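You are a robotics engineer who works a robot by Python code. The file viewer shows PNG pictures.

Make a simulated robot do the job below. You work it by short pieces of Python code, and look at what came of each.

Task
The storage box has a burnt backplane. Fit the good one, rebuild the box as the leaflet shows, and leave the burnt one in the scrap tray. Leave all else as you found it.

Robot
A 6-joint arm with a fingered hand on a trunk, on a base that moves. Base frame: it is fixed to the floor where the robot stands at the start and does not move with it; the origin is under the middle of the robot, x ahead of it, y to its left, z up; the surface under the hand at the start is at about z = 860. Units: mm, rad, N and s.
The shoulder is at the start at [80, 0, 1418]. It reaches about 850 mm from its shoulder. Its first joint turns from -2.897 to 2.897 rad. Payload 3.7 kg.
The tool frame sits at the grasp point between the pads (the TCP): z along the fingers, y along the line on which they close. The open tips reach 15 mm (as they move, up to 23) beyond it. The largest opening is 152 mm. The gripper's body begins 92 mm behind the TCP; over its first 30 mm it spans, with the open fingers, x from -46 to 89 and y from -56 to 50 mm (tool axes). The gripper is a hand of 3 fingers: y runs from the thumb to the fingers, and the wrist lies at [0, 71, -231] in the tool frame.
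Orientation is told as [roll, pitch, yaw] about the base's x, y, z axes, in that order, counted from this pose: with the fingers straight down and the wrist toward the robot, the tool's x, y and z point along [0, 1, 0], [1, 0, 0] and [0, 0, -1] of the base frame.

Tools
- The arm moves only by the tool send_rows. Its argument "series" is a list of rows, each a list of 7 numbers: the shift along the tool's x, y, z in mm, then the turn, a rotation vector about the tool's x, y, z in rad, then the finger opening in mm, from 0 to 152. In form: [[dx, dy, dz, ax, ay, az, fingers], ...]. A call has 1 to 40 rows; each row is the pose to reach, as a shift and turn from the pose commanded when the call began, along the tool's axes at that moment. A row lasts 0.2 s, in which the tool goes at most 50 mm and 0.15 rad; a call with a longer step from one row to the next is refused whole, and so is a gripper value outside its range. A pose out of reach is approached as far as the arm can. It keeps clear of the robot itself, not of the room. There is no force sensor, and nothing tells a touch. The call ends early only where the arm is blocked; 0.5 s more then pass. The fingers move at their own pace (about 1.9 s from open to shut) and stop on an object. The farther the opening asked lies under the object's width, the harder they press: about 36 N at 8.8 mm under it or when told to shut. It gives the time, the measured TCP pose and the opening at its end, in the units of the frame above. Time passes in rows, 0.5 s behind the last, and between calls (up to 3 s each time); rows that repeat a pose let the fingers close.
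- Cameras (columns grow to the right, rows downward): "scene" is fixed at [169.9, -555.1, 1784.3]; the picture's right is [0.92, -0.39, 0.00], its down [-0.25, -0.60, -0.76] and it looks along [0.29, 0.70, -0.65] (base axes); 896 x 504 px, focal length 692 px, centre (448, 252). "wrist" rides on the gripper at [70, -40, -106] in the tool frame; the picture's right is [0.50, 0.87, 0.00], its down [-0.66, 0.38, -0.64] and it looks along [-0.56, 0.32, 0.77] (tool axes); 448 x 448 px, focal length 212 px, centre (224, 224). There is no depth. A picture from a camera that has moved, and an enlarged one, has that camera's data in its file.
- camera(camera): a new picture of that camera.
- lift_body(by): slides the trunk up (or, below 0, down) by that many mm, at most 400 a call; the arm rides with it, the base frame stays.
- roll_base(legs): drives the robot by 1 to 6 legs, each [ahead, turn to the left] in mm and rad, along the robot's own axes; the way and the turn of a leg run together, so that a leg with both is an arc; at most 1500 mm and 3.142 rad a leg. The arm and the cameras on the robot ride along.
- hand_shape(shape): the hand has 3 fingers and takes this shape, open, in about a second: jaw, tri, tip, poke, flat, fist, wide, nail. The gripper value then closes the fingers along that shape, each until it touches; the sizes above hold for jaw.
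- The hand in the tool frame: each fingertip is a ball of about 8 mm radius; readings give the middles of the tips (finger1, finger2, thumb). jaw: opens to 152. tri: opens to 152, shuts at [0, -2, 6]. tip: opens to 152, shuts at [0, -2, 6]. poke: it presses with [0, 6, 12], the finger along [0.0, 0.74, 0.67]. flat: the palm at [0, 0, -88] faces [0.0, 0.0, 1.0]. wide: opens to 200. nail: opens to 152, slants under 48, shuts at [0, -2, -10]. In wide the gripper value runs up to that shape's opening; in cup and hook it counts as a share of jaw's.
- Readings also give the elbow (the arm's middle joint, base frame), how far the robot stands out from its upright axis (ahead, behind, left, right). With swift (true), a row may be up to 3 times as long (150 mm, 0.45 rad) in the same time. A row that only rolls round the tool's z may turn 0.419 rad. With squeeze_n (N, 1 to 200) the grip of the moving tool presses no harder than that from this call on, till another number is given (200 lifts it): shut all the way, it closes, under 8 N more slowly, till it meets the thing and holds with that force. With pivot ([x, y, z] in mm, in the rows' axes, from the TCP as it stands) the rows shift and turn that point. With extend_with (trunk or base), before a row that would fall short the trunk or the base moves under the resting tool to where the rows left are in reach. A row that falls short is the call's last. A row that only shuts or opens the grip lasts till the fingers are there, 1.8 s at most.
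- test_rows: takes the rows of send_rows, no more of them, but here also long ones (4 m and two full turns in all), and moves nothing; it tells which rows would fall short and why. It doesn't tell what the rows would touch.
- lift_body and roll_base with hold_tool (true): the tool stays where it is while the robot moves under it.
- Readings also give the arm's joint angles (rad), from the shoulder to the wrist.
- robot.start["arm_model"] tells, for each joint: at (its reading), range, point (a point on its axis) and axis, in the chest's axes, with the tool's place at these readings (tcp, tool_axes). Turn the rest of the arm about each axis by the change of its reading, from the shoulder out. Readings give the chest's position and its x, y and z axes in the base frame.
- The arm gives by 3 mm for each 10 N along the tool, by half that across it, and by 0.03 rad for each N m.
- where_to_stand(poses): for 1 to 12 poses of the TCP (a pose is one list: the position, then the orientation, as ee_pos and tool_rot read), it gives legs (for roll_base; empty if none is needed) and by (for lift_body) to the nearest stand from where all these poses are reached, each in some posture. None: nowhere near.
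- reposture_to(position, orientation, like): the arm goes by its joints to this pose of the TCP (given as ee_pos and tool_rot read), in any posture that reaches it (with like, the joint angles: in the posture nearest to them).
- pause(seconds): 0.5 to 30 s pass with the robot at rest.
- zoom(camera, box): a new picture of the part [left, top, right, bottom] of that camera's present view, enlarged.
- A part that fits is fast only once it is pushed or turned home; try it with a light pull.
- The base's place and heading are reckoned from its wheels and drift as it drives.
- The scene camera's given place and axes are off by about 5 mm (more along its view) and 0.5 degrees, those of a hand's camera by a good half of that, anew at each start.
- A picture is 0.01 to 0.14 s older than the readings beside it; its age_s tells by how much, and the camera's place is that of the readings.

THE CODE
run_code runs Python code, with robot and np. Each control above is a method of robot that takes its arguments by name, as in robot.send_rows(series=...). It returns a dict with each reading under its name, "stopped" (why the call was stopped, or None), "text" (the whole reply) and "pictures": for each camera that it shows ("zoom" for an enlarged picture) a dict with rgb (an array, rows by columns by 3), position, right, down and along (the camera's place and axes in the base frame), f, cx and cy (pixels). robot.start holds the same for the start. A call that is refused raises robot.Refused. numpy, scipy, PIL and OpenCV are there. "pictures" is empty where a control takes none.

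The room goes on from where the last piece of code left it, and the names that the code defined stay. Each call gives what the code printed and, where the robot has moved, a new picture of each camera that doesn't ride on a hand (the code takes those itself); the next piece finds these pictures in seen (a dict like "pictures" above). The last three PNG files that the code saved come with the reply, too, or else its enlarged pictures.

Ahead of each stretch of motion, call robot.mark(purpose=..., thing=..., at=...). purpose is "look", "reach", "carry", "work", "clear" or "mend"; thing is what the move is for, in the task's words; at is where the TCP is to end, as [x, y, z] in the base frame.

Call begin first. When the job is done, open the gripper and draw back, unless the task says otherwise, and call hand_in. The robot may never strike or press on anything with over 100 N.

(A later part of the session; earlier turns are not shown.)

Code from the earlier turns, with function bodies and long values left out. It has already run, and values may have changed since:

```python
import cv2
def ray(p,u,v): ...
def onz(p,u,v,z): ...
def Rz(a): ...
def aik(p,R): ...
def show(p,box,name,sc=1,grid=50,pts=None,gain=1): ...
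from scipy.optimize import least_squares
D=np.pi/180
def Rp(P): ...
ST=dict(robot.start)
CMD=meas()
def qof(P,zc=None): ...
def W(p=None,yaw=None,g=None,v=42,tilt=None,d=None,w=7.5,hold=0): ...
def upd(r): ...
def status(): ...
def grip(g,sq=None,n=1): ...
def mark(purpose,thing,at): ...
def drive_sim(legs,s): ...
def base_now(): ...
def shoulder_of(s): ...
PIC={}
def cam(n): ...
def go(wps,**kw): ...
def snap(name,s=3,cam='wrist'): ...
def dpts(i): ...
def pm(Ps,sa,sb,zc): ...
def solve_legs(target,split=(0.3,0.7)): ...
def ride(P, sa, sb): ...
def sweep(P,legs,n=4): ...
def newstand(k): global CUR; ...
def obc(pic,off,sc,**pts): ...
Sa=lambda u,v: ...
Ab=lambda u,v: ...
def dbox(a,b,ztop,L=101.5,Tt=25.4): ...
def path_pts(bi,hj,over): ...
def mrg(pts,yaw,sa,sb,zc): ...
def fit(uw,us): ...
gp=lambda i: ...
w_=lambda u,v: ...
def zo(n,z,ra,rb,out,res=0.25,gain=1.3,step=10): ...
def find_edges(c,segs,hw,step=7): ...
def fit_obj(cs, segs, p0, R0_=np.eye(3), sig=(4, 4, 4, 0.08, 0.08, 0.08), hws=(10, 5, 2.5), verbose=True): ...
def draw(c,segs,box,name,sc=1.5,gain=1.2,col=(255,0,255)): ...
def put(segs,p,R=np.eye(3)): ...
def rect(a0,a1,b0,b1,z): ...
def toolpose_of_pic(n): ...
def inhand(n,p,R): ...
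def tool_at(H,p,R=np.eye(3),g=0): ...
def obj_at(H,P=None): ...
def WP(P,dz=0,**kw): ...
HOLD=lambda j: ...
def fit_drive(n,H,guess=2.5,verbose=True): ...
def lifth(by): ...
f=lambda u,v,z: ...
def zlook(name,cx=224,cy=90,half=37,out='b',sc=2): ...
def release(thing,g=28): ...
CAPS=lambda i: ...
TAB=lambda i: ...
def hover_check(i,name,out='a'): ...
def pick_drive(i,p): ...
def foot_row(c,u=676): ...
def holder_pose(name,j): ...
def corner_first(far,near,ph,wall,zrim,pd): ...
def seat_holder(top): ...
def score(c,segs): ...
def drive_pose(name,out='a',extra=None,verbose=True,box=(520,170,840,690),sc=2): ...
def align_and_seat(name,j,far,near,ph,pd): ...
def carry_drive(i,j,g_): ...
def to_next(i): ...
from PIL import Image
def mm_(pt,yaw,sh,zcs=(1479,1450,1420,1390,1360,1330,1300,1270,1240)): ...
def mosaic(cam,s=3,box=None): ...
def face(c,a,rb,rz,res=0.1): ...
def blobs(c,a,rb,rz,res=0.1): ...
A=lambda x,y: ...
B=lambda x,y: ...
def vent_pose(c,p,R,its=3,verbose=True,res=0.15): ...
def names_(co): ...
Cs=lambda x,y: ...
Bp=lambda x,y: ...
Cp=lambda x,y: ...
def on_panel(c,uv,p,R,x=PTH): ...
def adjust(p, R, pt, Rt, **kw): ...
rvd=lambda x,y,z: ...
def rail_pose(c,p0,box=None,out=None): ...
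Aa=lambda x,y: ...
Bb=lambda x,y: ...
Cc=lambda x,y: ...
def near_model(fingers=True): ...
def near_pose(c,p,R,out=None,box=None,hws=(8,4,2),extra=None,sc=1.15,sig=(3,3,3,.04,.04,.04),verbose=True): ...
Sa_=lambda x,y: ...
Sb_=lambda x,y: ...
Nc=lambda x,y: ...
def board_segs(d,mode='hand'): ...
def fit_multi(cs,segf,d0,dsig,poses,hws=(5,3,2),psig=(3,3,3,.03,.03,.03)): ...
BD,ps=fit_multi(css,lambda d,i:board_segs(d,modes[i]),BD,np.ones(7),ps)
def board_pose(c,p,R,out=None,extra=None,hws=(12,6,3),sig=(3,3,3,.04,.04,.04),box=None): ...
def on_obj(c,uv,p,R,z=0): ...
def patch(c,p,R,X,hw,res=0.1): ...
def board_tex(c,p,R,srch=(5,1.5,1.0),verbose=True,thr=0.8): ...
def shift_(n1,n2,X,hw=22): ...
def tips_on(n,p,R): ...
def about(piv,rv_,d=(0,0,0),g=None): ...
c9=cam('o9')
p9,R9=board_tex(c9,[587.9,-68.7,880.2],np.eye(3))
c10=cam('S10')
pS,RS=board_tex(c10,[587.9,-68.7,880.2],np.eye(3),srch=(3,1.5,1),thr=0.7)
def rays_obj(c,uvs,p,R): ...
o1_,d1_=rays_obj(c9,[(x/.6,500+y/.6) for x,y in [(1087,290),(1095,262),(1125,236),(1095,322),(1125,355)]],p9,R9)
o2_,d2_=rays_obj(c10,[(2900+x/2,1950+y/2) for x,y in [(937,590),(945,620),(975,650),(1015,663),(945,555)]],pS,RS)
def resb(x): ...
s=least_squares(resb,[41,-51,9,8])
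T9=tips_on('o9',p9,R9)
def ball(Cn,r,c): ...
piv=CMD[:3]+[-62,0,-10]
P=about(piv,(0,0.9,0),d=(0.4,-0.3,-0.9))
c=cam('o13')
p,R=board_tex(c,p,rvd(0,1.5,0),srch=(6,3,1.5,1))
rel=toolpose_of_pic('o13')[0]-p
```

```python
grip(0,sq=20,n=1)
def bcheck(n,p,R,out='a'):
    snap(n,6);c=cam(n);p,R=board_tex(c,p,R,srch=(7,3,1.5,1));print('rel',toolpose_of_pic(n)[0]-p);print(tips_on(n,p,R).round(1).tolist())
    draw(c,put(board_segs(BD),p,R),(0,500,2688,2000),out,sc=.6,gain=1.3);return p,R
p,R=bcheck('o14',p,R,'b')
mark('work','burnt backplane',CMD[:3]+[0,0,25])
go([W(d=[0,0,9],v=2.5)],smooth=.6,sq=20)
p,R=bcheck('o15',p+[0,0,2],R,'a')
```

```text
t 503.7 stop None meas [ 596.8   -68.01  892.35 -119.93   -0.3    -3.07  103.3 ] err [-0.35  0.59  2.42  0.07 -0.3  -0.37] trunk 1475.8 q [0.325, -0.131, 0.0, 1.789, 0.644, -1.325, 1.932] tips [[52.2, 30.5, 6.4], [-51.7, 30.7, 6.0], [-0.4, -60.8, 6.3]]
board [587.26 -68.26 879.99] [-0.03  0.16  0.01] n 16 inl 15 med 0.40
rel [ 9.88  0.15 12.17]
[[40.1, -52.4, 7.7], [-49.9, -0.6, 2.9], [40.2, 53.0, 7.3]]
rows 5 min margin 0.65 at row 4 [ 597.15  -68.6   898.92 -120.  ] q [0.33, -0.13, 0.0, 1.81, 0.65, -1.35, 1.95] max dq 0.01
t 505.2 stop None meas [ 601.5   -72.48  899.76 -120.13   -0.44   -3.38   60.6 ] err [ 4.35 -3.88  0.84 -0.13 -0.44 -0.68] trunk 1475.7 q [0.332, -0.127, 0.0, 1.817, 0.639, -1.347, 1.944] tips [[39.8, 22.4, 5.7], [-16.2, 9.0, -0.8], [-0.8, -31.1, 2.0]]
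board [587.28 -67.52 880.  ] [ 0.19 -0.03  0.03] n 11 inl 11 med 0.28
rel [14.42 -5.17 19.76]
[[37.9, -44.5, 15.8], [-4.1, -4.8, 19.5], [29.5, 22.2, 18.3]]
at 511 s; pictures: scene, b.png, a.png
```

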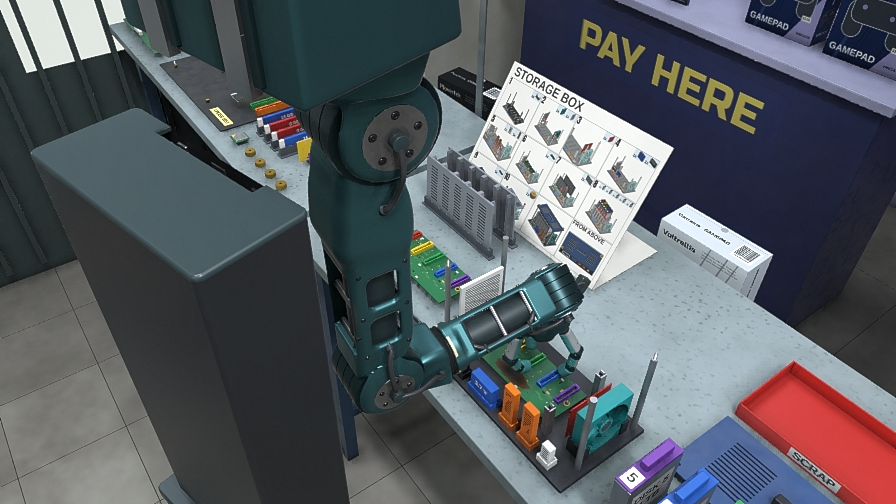

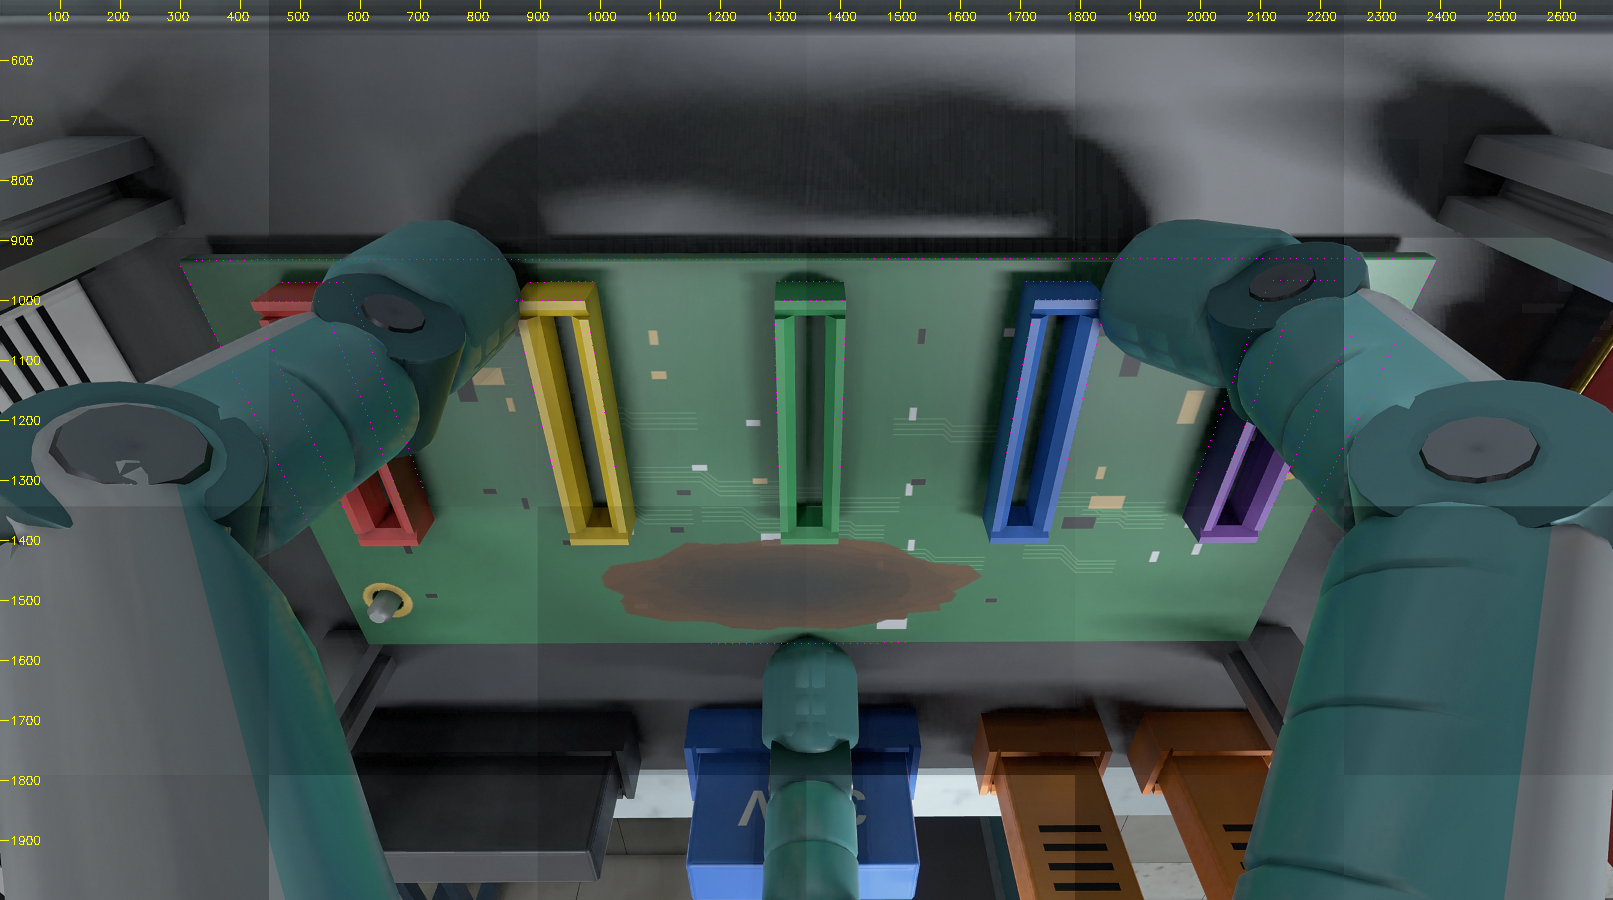

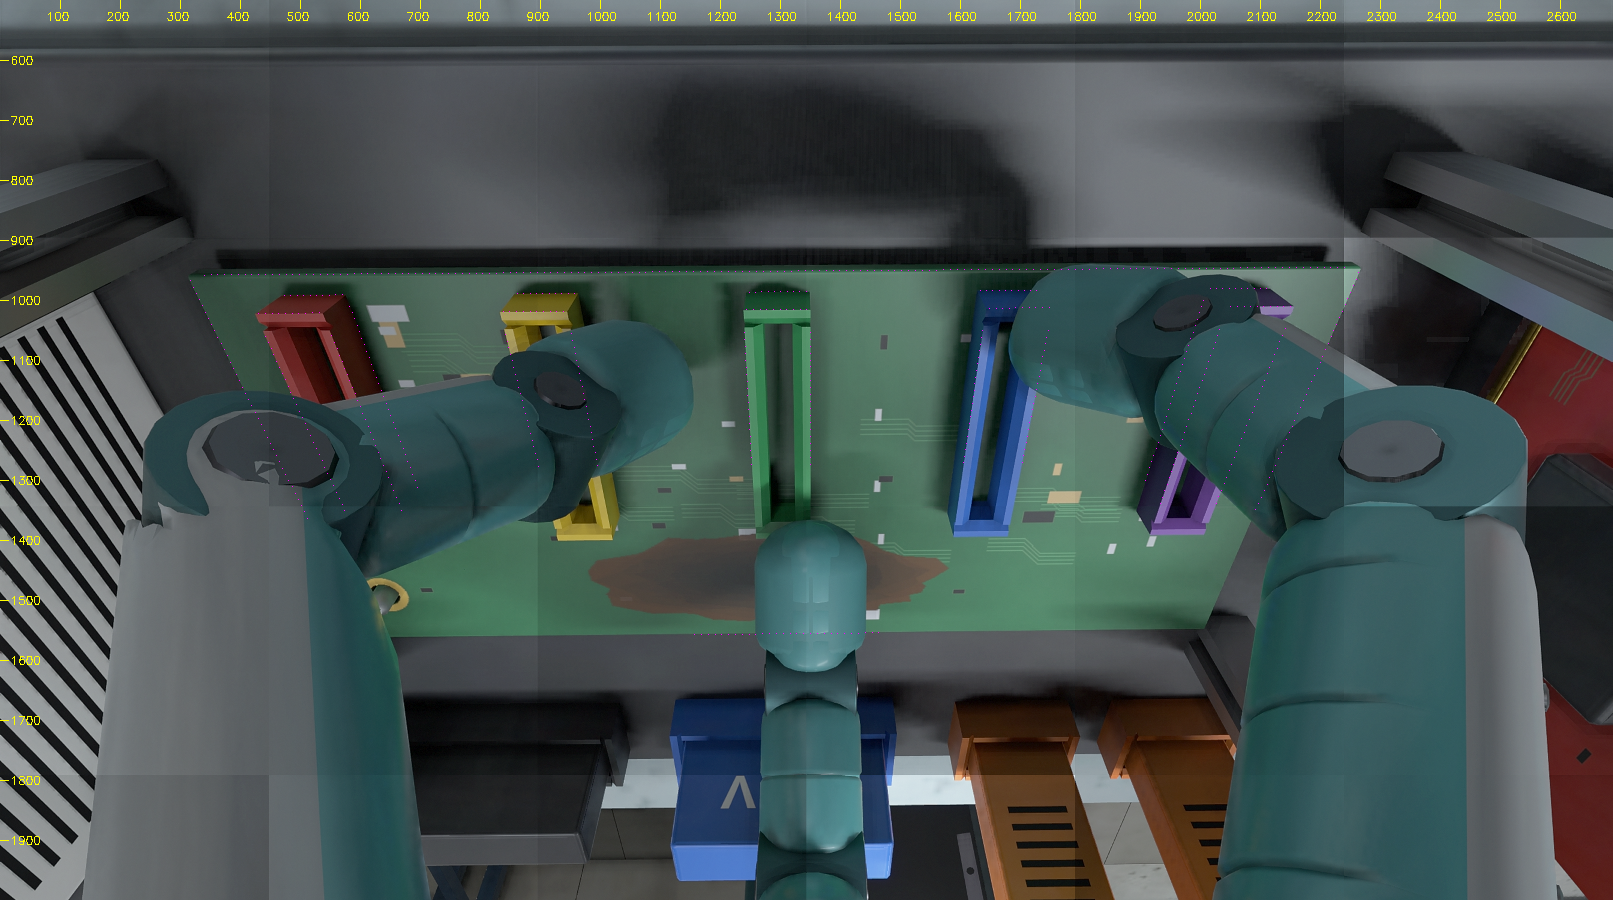

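```python
mark('mend','burnt backplane',[586,-68.6,885])
go([W(g=104,d=[0,0,1],hold=.6),W([611,-68.6,909],tilt=(0,0),g=125,v=6,w=2,hold=.2)],smooth=.8)
r=robot.hand_shape(shape='nail');upd(r);CMD[6]=152;status()
go([W([609,-68.6,909],g=60,v=5,hold=1.5),W([586.5,-68.6,903],g=26,v=8,hold=1.2)],smooth=.8)
p,R=bcheck('o16',[587.6,-68.4,880],np.eye(3),'a')
snap('S12',6,'scene');show(cam('S12'),(2750,1850,3650,2560),'b',sc=1.7,grid=100,gain=1.4)
```

```text
rows 11 min margin 0.59 at row 10 [ 611.   -68.6  909.  -120. ] q [0.32, -0.06, 0.0, 1.79, 0.63, -1.42, 2.02] max dq 0.03
t 529.1 stop None meas [ 608.83  -67.86  909.21 -120.03    0.13   -0.17  123.3 ] err [-2.17  0.74  0.21 -0.03  0.13 -0.17] trunk 1475.2 q [0.325, -0.065, 0.0, 1.794, 0.632, -1.421, 2.009] tips [[60.6, 34.9, 5.5], [-61.6, 35.0, 7.1], [0.1, -71.1, 5.9]]
t 530.0 stop None meas [ 608.78  -68.2   910.3  -119.96    0.11   -0.23  151.2 ] err [-2.22  0.4   1.3   0.04  0.11 -0.23] trunk 1475.2 q [0.325, -0.065, 0.0, 1.798, 0.632, -1.424, 2.009] tips [[72.9, 42.0, 6.0], [-72.9, 41.9, 7.0], [0.5, -84.1, 6.6]]
rows 13 min margin 0.58 at row 6 [ 609.   -68.6  909.  -120. ] q [0.32, -0.06, 0.0, 1.79, 0.63, -1.43, 2.01] max dq 0.02
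t 536.5 stop None meas [ 585.46  -67.81  904.21 -119.91    0.15   -0.16   26.6 ] err [-1.04  0.79  1.21  0.09  0.15 -0.16] trunk 1475.2 q [0.333, -0.133, 0.0, 1.845, 0.637, -1.414, 1.99] tips [[16.6, 10.3, -10.7], [-17.6, 10.2, -11.6], [0.1, -21.0, -11.4]]
board [587.07 -67.81 879.34] [-0.13  0.17  0.12] n 14 inl 13 med 0.51
rel [-1.66 -0.12 24.88]
[[7.4, -17.5, 35.5], [-22.1, -0.2, 36.4], [8.8, 17.9, 36.4]]
at 537 s; pictures: scene, a.png, b.png
```

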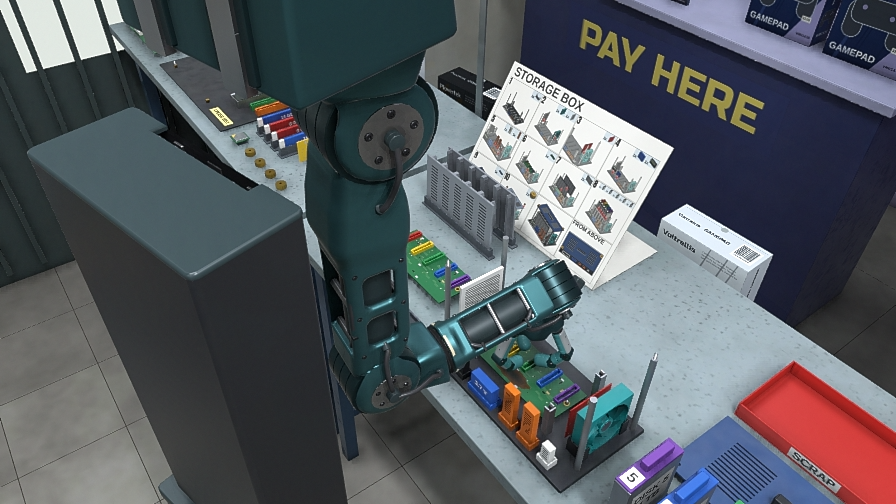

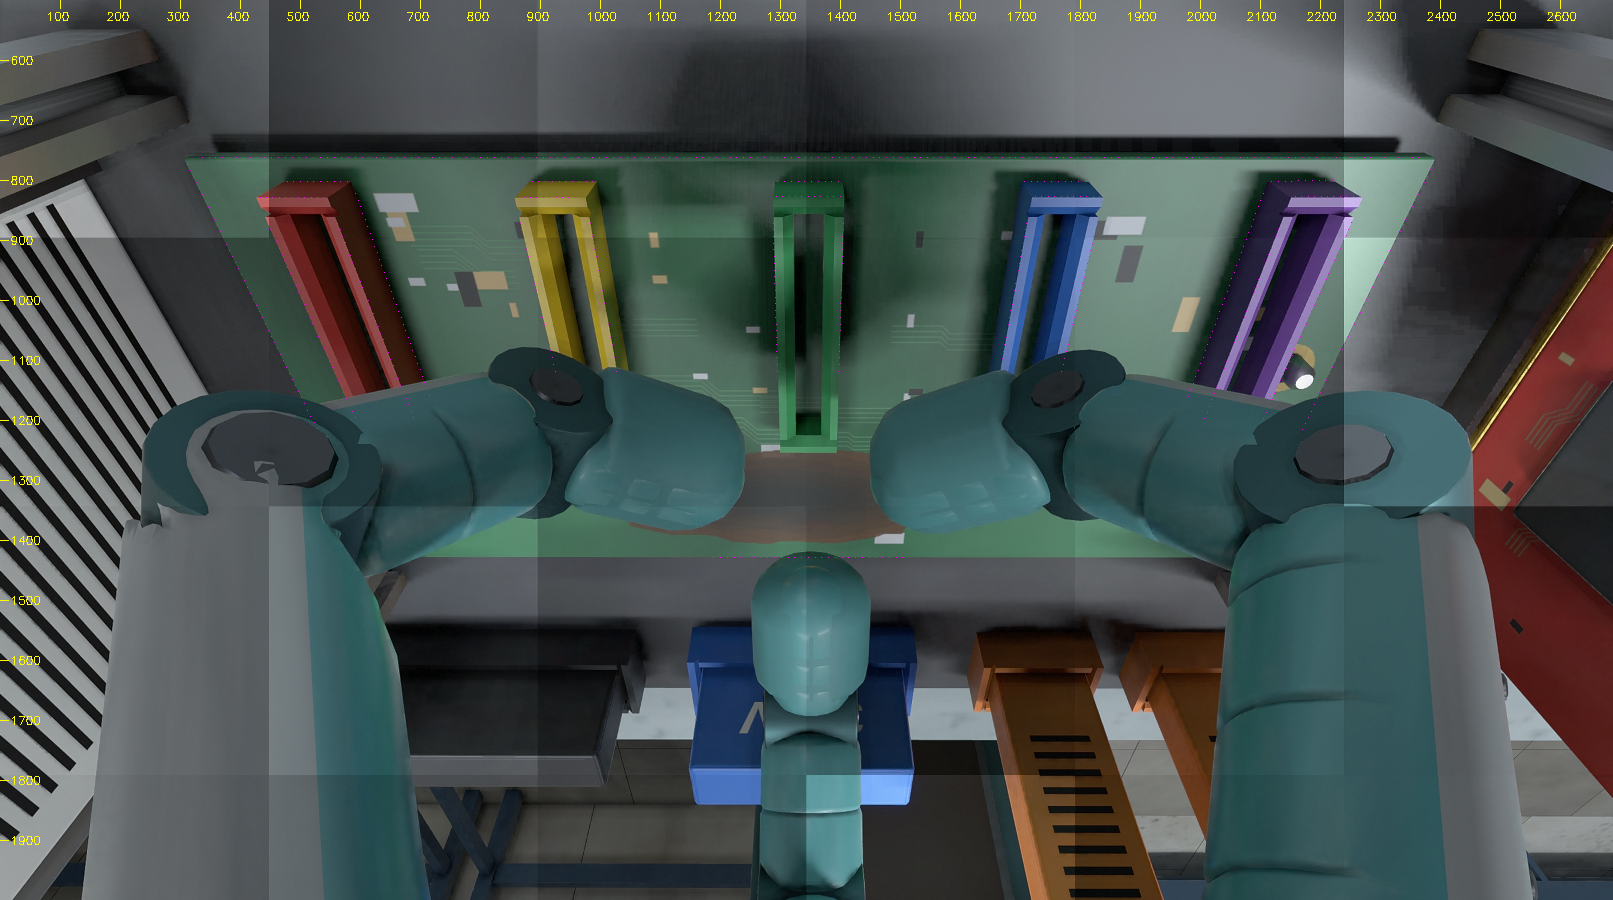

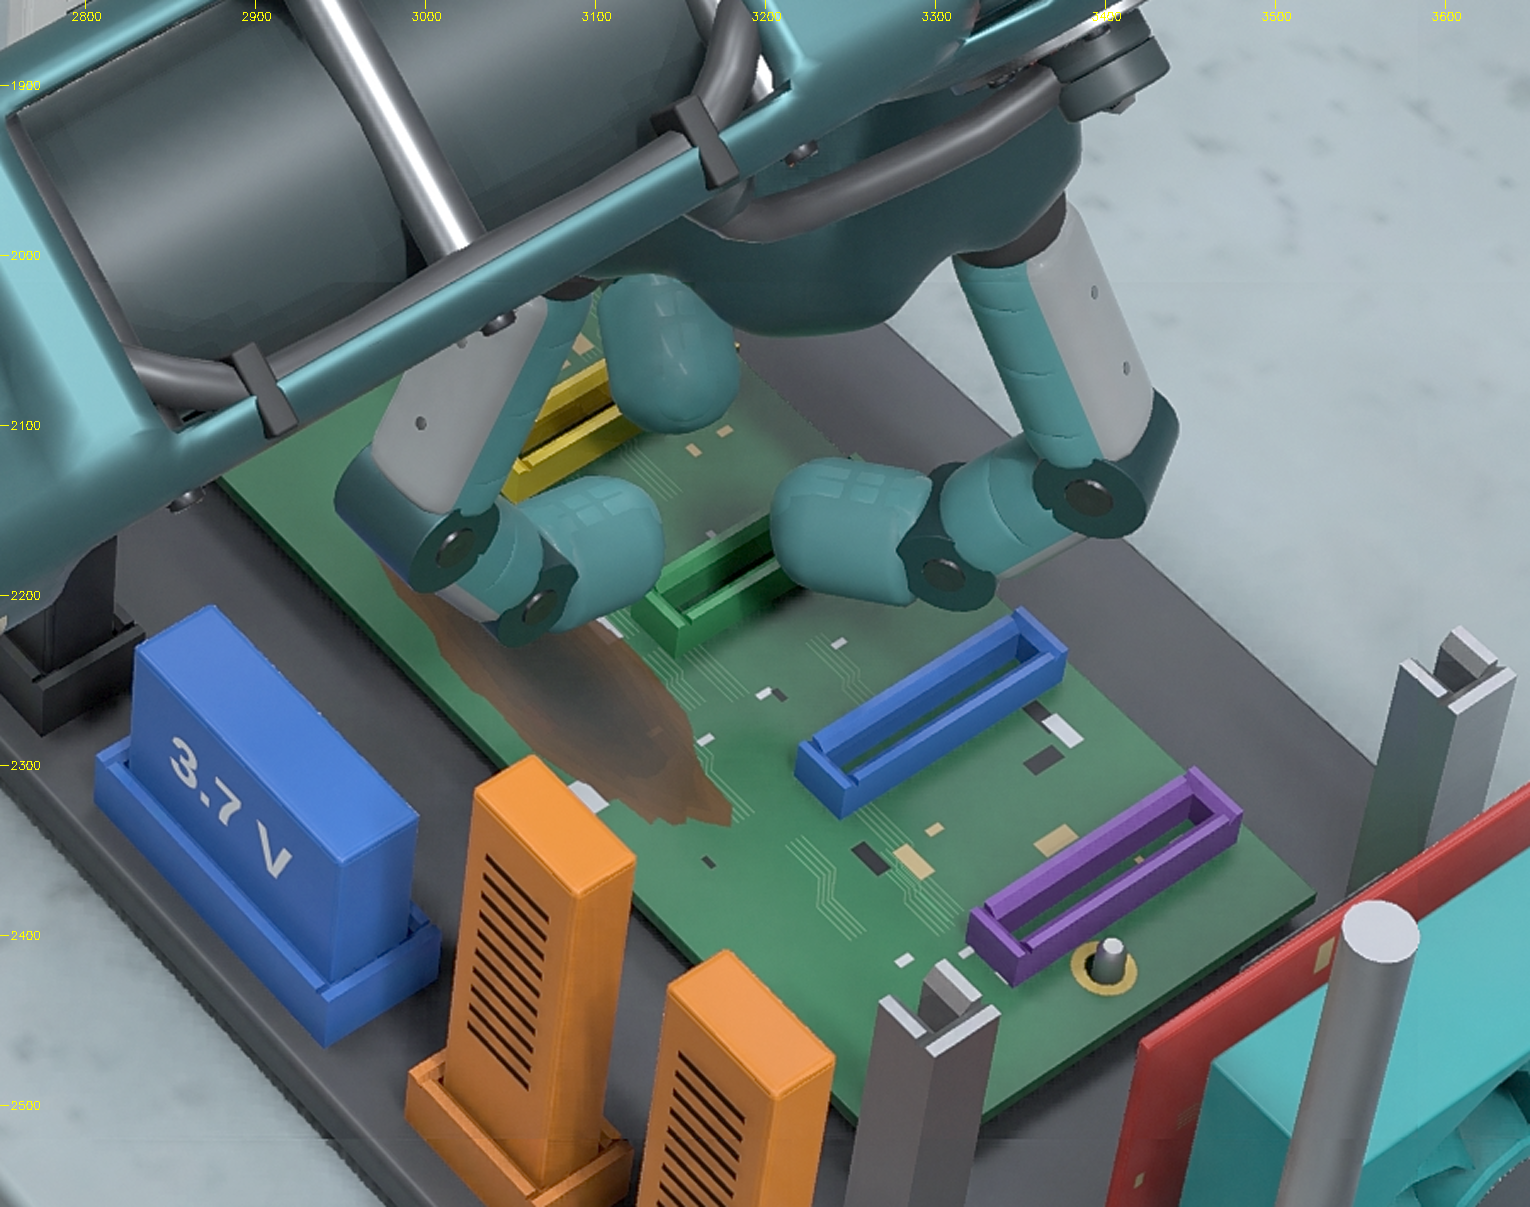

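```python
s=base_now();sh=shoulder_of(s);print(s,sh)
for y in (-180,-170,-60):
    for z in (894,960,1000):
        o=[]
        for zc in (1479,1440,1400,1360):
            q,m_=qof(np.array([606,-69,z,y,0,0,0.]),zc);o.append((round(m_,2),None if q is None else q[[4,5,6]].round(2).tolist()))
        print(y,z,o)
print('yaw -180 margins (q7>0) by shoulder')
for sa in (200,240,280,320):
    print(sa,[(sb,mrg([(606,-69,894),(606,-69,962)],-180,sa,sb,1475).round(2).tolist()) for sb in (-100,-60,-20,20,60)])
print('tray')
for sh_ in [(292,-106),(280,-150),(300,-180),(320,-200),(330,-260),(300,-260),(280,-300)]:
    print(sh_,mm_((890,-430,882),-180,sh_))
```

```text
[ 214.62 -125.46    0.24] [ 292.29 -106.28]
-180 894 [(np.float64(0.04), [-0.12, -0.97, -2.96]), (np.float64(0.02), [-0.11, -1.12, -2.98]), (np.float64(0.01), [-0.1, -1.27, -3.0]), (np.float64(-0.01), [-0.1, -1.43, -3.01])]
-180 960 [(np.float64(0.01), [-0.1, -1.22, -2.99]), (np.float64(-0.01), [-0.1, -1.37, -3.01]), (np.float64(-0.02), [-0.1, -1.54, -3.02]), (np.float64(-0.04), [-0.1, -1.72, -3.04])]
-180 1000 [(np.float64(-0.01), [-0.1, -1.38, -3.01]), (np.float64(-0.02), [-0.1, -1.54, -3.02]), (np.float64(-0.04), [-0.1, -1.72, -3.04]), (np.float64(-0.06), [-0.1, -1.9, -3.06])]
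-170 894 [(np.float64(-0.05), [0.06, -0.96, 3.05]), (np.float64(-0.06), [0.05, -1.11, 3.06]), (np.float64(-0.07), [0.05, -1.26, 3.07]), (np.float64(-0.07), [0.05, -1.43, 3.08])]
-170 960 [(np.float64(-0.06), [0.05, -1.21, 3.07]), (np.float64(-0.07), [0.05, -1.37, 3.07]), (np.float64(-0.08), [0.05, -1.54, 3.08]), (np.float64(-0.09), [0.05, -1.71, 3.09])]
-170 1000 [(np.float64(-0.07), [0.05, -1.37, 3.07]), (np.float64(-0.08), [0.05, -1.54, 3.08]), (np.float64(-0.09), [0.05, -1.71, 3.09]), (np.float64(-0.1), [0.05, -1.9, 3.1])]
-60 894 [(np.float64(0.02), [0.62, -1.98, 1.12]), (np.float64(-0.09), [0.66, -2.1, 1.22]), (np.float64(-0.21), [0.73, -2.21, 1.34]), (np.float64(-0.31), [0.81, -2.32, 1.47])]
-60 960 [(np.float64(-0.17), [0.7, -2.18, 1.3]), (np.float64(-0.28), [0.78, -2.28, 1.42]), (np.float64(-0.38), [0.88, -2.38, 1.57]), (np.float64(-0.46), [1.02, -2.47, 1.75])]
-60 1000 [(np.float64(-0.28), [0.78, -2.29, 1.42]), (np.float64(-0.38), [0.88, -2.38, 1.57]), (np.float64(-0.46), [1.02, -2.47, 1.75]), (np.float64(-0.52), [1.19, -2.53, 1.96])]
yaw -180 margins (q7>0) by shoulder
200 [(-100, [-1, -1]), (-60, [-0.11, -0.11]), (-20, [0.04, 0.01]), (20, [0.18, 0.12]), (60, [0.31, 0.23])]
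240 [(-100, [-1, -1]), (-60, [-0.1, -0.11]), (-20, [0.06, 0.02]), (20, [0.21, 0.15]), (60, [0.35, 0.27])]
280 [(-100, [-1, -1]), (-60, [-0.1, -0.11]), (-20, [0.09, 0.05]), (20, [0.25, 0.19]), (60, [0.4, 0.31])]
320 [(-100, [-1, -1]), (-60, [-0.09, -0.1]), (-20, [0.13, 0.08]), (20, [0.32, 0.24]), (60, [0.48, 0.38])]
tray
(292, -106) [-1.13, -0.99, -0.85, -0.72, -0.6, -0.5, -0.41, -0.33, -0.26]
(280, -150) [-1.04, -0.89, -0.75, -0.62, -0.5, -0.39, -0.3, -0.22, -0.15]
(300, -180) [-0.77, -0.62, -0.47, -0.34, -0.21, -0.1, 0.01, 0.1, 0.17]
(320, -200) [-0.55, -0.39, -0.24, -0.1, 0.04, 0.16, 0.26, 0.31, 0.29]
(330, -260) [-0.29, -0.12, 0.05, 0.19, 0.26, 0.23, 0.21, 0.18, 0.16]
(300, -260) [-0.52, -0.36, -0.21, -0.07, 0.07, 0.19, 0.22, 0.19, 0.17]
(280, -300) [-0.59, -0.43, -0.28, -0.14, -0.01, 0.11, 0.14, 0.12, 0.1]
at 537 s; pictures: none, as the robot has not moved
```

```python
c12=cam('S12');s=base_now();Rb=Rz(s[2])
for z in (1150,1200,1250,1300):
    print(z,[ (Rb.T@(onz(c12,u*6,v*6,z)-np.r_[s[:2],0]))[:2].round().tolist() for u,v in ((30,153),(150,110),(302,210),(190,282))])
def qat(P,s,zc):
    Rb=Rz(s[2]);return aik(Rb.T@(P[:3]-np.r_[s[:2],zc]),Rb.T@Rp(P))
def simlegs(legs,P,zc=1475,n=3,s=None):
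    s=base_now() if s is None else s
    for d,t in legs:
        for k in range(n):
            s=drive_sim([[d/n,t/n]],s);q,m_=qat(P,s,zc);print(s[:2].round(),round(s[2]/D),shoulder_of(s).round(),None if q is None else q.round(2),round(m_,2))
    return s
legs,cst=solve_legs(np.array([232,-62,82*D]),split=(0.15,0.85));print(legs,cst)
sG=simlegs(legs,np.array([606,-69,962,-148,0,0,0.]))
for P in ([606,-69,893,-180,0,1,0],[606,-69,965,-180,0,1,0],[700,-90,985,-180,0,1,0],[800,-200,1010,-180,0,1,0],[800,-250,1060,-180,0,1,0]):
    q,m_=qat(np.array(P,float),sG,1475);print(P,None if q is None else q.round(2),round(m_,2))
```

```text
1150 [[24.0, 738.0], [230.0, 715.0], [211.0, 284.0], [12.0, 278.0]]
1200 [[-1.0, 648.0], [189.0, 627.0], [171.0, 230.0], [-12.0, 225.0]]
1250 [[-25.0, 558.0], [148.0, 539.0], [132.0, 176.0], [-35.0, 171.0]]
1300 [[-50.0, 468.0], [108.0, 451.0], [93.0, 122.0], [-59.0, 118.0]]
[[np.float64(10.162408552419151), np.float64(1.0984300193861)], [np.float64(57.58698179704186), np.float64(0.09070339591154279)]] 4.4491755054465066e-27
[ 218. -124.] 35 [283. -78.] [ 0.71 -0.08  0.    2.02  0.42 -1.37  2.51] 0.49
[ 220. -122.] 56 [265. -55.] [ 1.15 -0.02  0.    1.95  0.45 -1.39  2.45] 0.55
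[ 221. -119.] 77 [240. -41.] [ 1.55  0.06  0.    1.86  0.47 -1.4   2.41] 0.59
[ 226. -100.] 79 [241. -21.] [ 1.64  0.07  0.    1.85  0.5  -1.42  2.36] 0.59
[229. -81.] 80 [243.  -2.] [ 1.73  0.08  0.    1.83  0.53 -1.45  2.31] 0.56
[232. -62.] 82 [243.  17.] [ 1.82  0.1   0.    1.81  0.55 -1.47  2.26] 0.54
[606, -69, 893, -180, 0, 1, 0] [ 1.71  0.03  0.    1.64  0.21 -1.01  2.81] 0.19
[606, -69, 965, -180, 0, 1, 0] [ 1.71  0.05  0.    1.89  0.18 -1.28  2.87] 0.14
[700, -90, 985, -180, 0, 1, 0] [ 1.7   0.34  0.    1.57  0.18 -1.24  2.87] 0.13
[800, -200, 1010, -180, 0, 1, 0] [ 1.85  0.82  0.    0.79  0.31 -0.99  2.64] 0.23
[800, -250, 1060, -180, 0, 1, 0] [ 1.93  0.93  0.    0.75  0.35 -1.09  2.57] 0.2
at 537 s; pictures: none, as the robot has not moved
```

```python
import inspect
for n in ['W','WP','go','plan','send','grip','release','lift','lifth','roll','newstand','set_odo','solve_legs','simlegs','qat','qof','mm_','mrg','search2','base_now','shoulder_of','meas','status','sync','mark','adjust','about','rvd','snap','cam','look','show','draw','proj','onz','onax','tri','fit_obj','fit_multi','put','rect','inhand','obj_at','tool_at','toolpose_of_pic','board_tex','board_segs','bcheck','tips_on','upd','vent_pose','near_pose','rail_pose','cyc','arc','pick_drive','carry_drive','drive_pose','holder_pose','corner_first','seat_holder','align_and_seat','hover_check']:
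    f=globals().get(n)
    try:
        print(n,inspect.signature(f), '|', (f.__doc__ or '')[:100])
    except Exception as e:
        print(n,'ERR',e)
print(CMD)
status()
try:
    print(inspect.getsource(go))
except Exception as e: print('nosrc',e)
```

```text
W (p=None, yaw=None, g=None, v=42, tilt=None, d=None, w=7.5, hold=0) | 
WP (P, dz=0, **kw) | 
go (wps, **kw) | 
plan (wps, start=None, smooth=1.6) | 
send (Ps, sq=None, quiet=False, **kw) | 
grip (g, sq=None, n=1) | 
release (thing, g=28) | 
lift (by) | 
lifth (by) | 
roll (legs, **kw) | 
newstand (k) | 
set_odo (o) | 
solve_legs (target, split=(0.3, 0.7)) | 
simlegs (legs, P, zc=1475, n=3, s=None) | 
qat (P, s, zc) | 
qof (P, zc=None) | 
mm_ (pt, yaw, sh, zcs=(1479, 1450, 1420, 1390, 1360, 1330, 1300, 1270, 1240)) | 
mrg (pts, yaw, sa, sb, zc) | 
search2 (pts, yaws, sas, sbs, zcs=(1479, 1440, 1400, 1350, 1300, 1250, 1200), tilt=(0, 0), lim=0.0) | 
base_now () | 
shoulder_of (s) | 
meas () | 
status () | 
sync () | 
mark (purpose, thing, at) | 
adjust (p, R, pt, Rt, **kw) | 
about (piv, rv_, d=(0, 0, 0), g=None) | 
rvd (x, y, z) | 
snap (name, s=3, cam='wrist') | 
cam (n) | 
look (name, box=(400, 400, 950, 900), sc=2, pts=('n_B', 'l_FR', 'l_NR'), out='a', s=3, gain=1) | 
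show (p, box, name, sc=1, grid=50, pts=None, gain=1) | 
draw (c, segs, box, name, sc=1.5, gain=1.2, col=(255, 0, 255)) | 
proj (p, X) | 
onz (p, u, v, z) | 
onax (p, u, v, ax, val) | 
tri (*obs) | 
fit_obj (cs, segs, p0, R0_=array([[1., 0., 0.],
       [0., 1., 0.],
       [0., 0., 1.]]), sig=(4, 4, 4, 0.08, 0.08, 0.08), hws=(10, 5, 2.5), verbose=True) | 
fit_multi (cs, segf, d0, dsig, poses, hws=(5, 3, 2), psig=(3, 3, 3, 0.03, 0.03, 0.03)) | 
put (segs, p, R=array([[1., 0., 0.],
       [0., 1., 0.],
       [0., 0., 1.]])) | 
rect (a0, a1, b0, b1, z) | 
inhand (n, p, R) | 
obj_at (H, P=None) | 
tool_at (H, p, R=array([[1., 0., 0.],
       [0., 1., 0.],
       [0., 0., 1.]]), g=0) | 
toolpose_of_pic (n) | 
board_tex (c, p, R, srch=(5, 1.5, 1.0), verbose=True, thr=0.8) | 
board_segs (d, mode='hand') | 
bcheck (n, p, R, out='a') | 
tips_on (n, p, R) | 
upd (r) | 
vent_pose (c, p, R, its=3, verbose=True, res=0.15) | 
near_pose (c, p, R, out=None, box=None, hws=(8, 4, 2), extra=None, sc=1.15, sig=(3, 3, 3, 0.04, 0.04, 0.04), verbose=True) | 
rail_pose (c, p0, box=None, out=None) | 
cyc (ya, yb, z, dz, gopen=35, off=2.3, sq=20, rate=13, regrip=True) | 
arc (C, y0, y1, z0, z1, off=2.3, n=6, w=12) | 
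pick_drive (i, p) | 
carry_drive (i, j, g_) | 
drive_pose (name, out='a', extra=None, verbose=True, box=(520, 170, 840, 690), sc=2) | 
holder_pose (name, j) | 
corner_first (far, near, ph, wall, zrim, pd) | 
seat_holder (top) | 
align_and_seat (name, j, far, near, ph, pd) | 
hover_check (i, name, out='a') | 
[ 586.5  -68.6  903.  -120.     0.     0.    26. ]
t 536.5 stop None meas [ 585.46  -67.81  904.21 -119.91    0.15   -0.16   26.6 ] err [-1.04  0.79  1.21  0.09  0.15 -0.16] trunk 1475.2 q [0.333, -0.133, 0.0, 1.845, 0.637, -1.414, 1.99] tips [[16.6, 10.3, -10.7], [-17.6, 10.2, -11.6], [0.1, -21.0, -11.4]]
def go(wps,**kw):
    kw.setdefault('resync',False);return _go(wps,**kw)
at 537 s; pictures: none, as the robot has not moved
```

```python
m=snap('S200',3,'scene');print(m['rgb'].shape)
show(m,(0,0,2688,1512),'a',sc=.6,grid=200)
m=snap('g0',3);show(m,(0,0,1344,1344),'b',sc=.9,grid=100,gain=1.2)
```

```text
(1512, 2688, 3)
at 537 s; pictures: a.png, b.png
```

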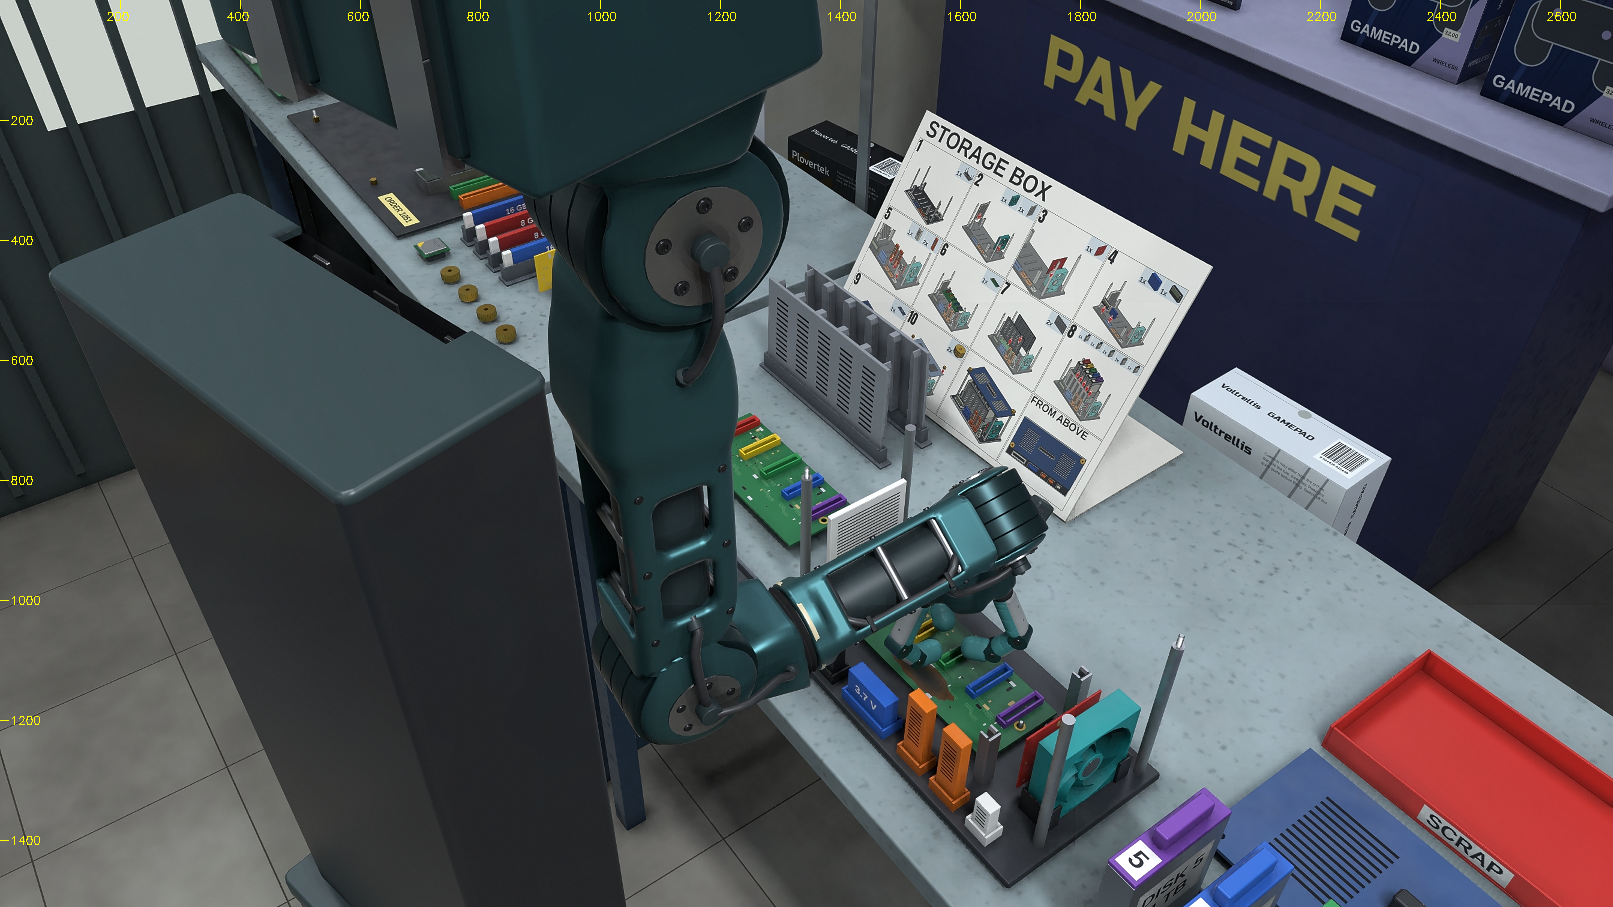

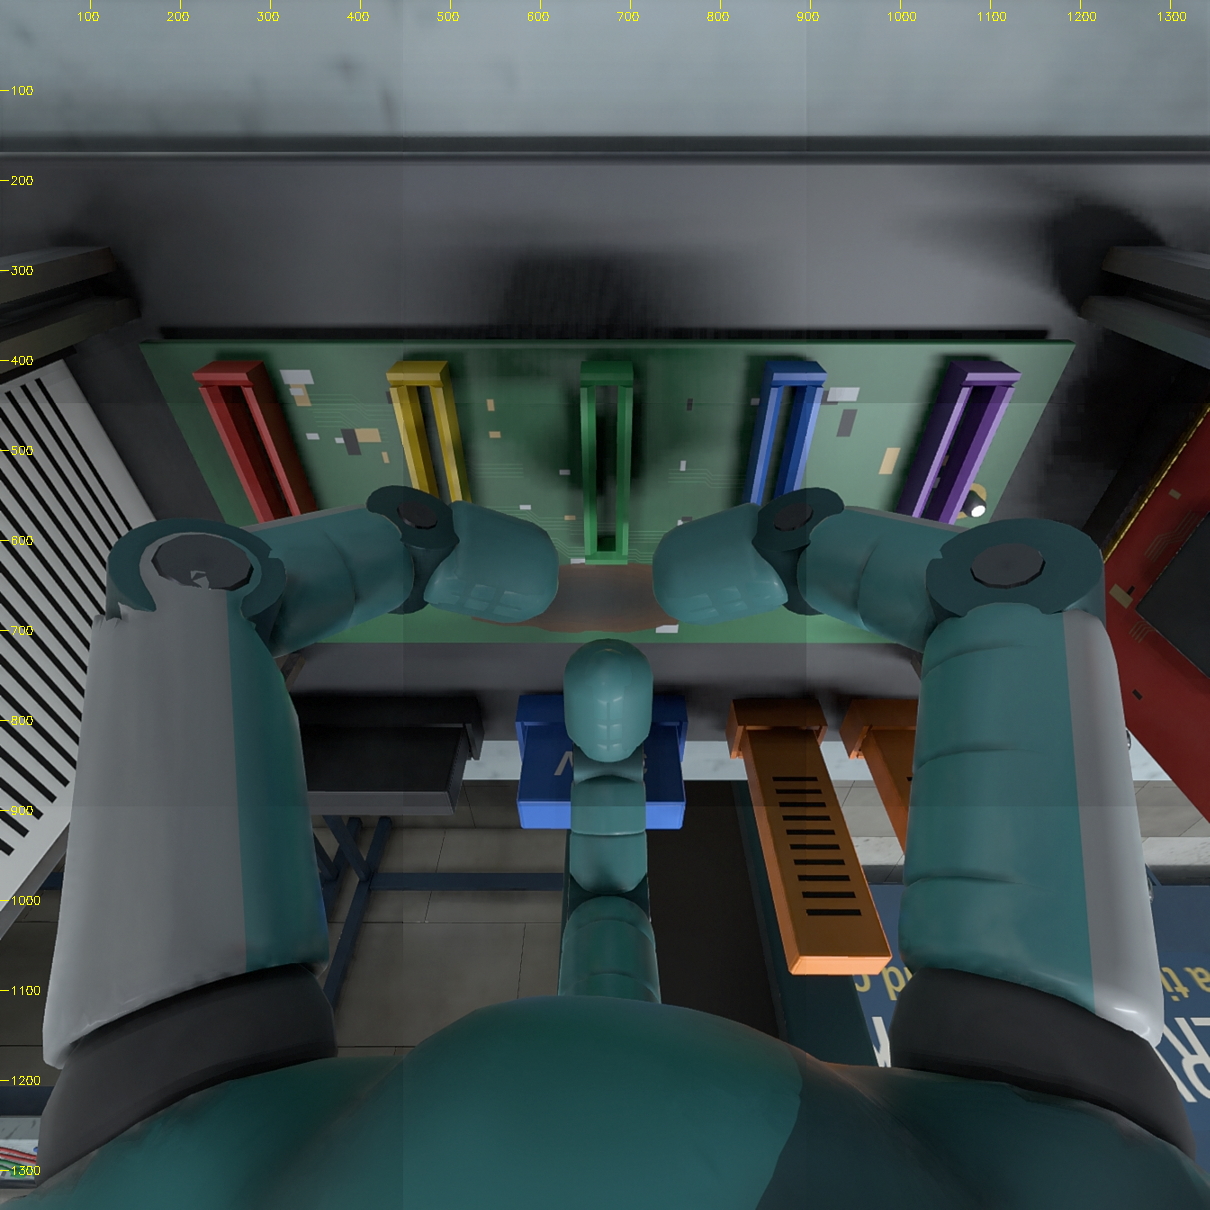

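```python
p_=np.array([587.6,-69.4,880.1]);R_=np.eye(3)
RES={}
for n in ['o0','o1','o2','o3','o4','o5','o6','o7','o8','o9','o10','o11','o12','o13','o14','o15','o16']:
    try:
        c=cam(n);print(n,PIC[n]['rgb'].shape,end=' ')
        p,R=board_tex(c,p_,R_,srch=(7,3,1.5,1))
        x_,Rt_=toolpose_of_pic(n)
        RES[n]=(p,R)
        print('    tcp',x_.round(1),'cmd',PIC[n]['cmd'][:3].round(1),'tips rel',tips_on(n,p,R).round(1).tolist())
    except Exception as e: print('fail',e)
```

```text
o0 (2688, 2688, 3) board [586.8  -69.22 879.82] [-0.13  0.12  0.06] n 15 inl 14 med 0.50
    tcp [583.5 -68.9 921.8] cmd [585.5 -69.6 922. ] tips rel [[8.3, -19.1, 36.4], [-25.1, 0.4, 36.2], [7.7, 19.2, 35.9]]
o1 (2688, 2688, 3) board [587.05 -68.73 879.86] [-0.21  0.12  0.1 ] n 11 inl 10 med 0.51
    tcp [584.6 -69.1 894.1] cmd [586.1 -69.8 892.8] tips rel [[9.2, -19.8, 8.7], [-24.2, -0.3, 8.5], [8.6, 18.5, 8.3]]
o2 (2688, 2688, 3) board [588.7  -68.81 880.06] [-0.07  0.08  0.05] n 12 inl 12 med 0.41
    tcp [586.  -69.8 895.1] cmd [586.1 -69.8 891.2] tips rel [[3.9, -12.4, 9.0], [-14.6, -0.2, 9.1], [5.2, 11.7, 9.6]]
o3 (2688, 2688, 3) board [588.93 -68.54 882.8 ] [-0.39  1.68  0.09] n 17 inl 15 med 0.37
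    tcp [583.5 -69.3 899.9] cmd [586.1 -69.8 899.2] tips rel [[-0.1, -10.1, 12.1], [-10.8, -1.2, 14.2], [-0.9, 6.4, 13.1]]
o4 (2688, 2688, 3) board [587.58 -68.48 880.15] [-0.04  0.09  0.07] n 23 inl 22 med 0.25
    tcp [605.6 -69.1 908.4] cmd [607.5 -69.6 908. ] tips rel [[53.4, -61.5, 20.6], [-52.5, -0.6, 21.2], [53.0, 60.3, 21.4]]
o5 (2688, 2688, 3) board [588.22 -68.57 880.32] [-0.02  0.04  0.07] n 21 inl 20 med 0.26
    tcp [606.7 -68.5 886.8] cmd [608.1 -69.3 885.4] tips rel [[55.5, -64.1, -0.1], [-55.2, 0.0, 0.7], [55.9, 64.9, 1.2]]
o6 (2688, 2688, 3) board [588.12 -68.68 880.38] [-0.04  0.06  0.1 ] n 18 inl 17 med 0.27
    tcp [607.9 -69.4 887.1] cmd [608.1 -69.3 885.4] tips rel [[51.3, -54.6, 1.0], [-50.7, -0.4, 2.1], [51.5, 54.3, 0.2]]
o7 (2688, 2688, 3) board [587.33 -68.35 880.02] [-0.04 -0.26  0.1 ] n 15 inl 14 med 0.30
    tcp [608.  -69.6 893.6] cmd [608.1 -69.3 892.4] tips rel [[46.8, -47.3, 8.0], [-40.8, -1.9, 6.9], [46.2, 44.2, 7.5]]
o8 (2688, 2688, 3) board [587.75 -68.5  880.25] [ 0.02  0.08 -0.07] n 19 inl 17 med 0.33
    tcp [600.6 -68.3 894.5] cmd [600.8 -68.3 893.9] tips rel [[46.0, -57.5, 8.6], [-52.3, -0.9, 7.9], [45.9, 56.9, 8.2]]
o9 (2688, 2688, 3) board [587.88 -68.72 880.21] [-0.04  0.07  0.05] n 15 inl 14 med 0.38
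    tcp [598.9 -69.1 894.8] cmd [600.8 -68.3 893.9] tips rel [[41.1, -50.7, 8.7], [-42.4, -1.4, 8.9], [41.1, 51.2, 9.4]]
o10 (2688, 2688, 3) board [589.04 -68.   880.79] [0.05 1.19 0.04] n 14 inl 12 med 0.31
    tcp [600.1 -68.4 895.1] cmd [600.9 -68.3 894.6] tips rel [[40.9, -50.8, 8.9], [-42.6, -1.4, 8.9], [41.0, 51.1, 9.1]]
o11 (2688, 2688, 3) board [588.   -67.84 879.31] [0.06 0.04 0.21] n 11 inl 9 med 0.31
    tcp [602.6 -69.4 899.8] cmd [600.6 -68.3 898.6] tips rel [[38.6, -45.2, 14.7], [-19.6, -1.6, 16.8], [39.7, 42.5, 15.2]]
o12 (2688, 2688, 3) board [586.68 -67.73 878.92] [-0.05  0.19  0.02] n 16 inl 15 med 0.30
    tcp [593.8 -67.3 891. ] cmd [596.6 -68.3 891.8] tips rel [[38.9, -53.3, 8.8], [-54.8, -0.1, 2.2], [38.2, 55.0, 7.9]]
o13 (2688, 2688, 3) board [587.61 -68.92 880.37] [-0.06  0.12  0.05] n 17 inl 16 med 0.38
    tcp [596.9 -68.3 892.6] cmd [597.1 -68.6 889.9] tips rel [[41.0, -53.9, 8.8], [-52.7, 0.3, 2.9], [40.7, 55.0, 7.5]]
o14 (2688, 2688, 3) board [587.26 -68.26 879.99] [-0.03  0.16  0.01] n 16 inl 15 med 0.40
    tcp [597.1 -68.1 892.2] cmd [597.1 -68.6 889.9] tips rel [[40.1, -52.4, 7.7], [-49.9, -0.6, 2.9], [40.2, 53.0, 7.3]]
o15 (2688, 2688, 3) board [587.28 -67.52 880.  ] [ 0.19 -0.04  0.03] n 11 inl 11 med 0.29
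    tcp [601.7 -72.7 899.8] cmd [597.1 -68.6 898.9] tips rel [[37.9, -44.5, 15.8], [-4.1, -4.8, 19.5], [29.5, 22.2, 18.3]]
o16 (2688, 2688, 3) board [587.07 -67.81 879.33] [-0.13  0.17  0.12] n 14 inl 13 med 0.51
    tcp [585.4 -67.9 904.2] cmd [586.5 -68.6 903. ] tips rel [[7.4, -17.5, 35.6], [-22.1, -0.2, 36.4], [8.8, 17.9, 36.4]]
at 537 s; pictures: none, as the robot has not moved
```

```python
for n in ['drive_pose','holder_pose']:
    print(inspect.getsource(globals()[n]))
print(TAB)
for n in ['g1e','g1f','g1g','h1','h1c','n2','n3','lid2','lid3','lid4']: print(n,PIC[n]['rgb'].shape)
# image-space change of the held thing between pictures
def crop(n,box,sc):
    im=PIC[n]['rgb'];k=im.shape[0]/1344
    l,t,r,b=[int(x*k) for x in box];return cv2.resize(im[t:b,l:r],None,fx=sc/k,fy=sc/k,interpolation=cv2.INTER_CUBIC)
Image.fromarray(np.hstack([crop(n,(520,420,840,860),1.6) for n in ('g1f','g1g','h1')])).save('a.png')
Image.fromarray(np.hstack([crop(n,(500,480,860,900),1.5) for n in ('o1','o2','o3')])).save('b.png')
```

```text
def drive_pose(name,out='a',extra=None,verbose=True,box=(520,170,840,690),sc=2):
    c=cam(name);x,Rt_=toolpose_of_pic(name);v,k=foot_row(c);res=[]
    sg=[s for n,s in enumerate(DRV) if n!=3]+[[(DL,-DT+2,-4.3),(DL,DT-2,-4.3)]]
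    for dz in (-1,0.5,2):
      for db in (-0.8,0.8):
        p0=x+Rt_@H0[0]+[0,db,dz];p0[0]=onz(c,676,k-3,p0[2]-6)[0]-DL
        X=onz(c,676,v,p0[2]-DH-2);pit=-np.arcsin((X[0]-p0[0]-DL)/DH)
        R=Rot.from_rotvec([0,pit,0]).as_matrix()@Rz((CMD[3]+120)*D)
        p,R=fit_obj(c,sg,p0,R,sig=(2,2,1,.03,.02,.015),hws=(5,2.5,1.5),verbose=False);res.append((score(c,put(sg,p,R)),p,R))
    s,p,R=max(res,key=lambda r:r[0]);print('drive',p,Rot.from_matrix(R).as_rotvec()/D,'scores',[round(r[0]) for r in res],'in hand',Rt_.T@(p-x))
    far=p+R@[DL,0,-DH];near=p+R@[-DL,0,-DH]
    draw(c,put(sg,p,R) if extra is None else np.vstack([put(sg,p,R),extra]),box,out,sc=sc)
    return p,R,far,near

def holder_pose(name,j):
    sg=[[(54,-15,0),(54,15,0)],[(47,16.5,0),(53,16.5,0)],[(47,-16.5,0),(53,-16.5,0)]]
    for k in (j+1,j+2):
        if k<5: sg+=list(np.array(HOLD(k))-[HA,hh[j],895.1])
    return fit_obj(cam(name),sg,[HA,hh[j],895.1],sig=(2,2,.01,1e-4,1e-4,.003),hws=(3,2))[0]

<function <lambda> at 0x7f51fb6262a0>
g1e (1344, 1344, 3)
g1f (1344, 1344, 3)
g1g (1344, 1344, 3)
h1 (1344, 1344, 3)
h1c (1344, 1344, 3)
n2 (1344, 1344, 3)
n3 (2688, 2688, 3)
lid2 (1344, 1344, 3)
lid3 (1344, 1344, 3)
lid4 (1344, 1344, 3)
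at 537 s; pictures: a.png, b.png
```

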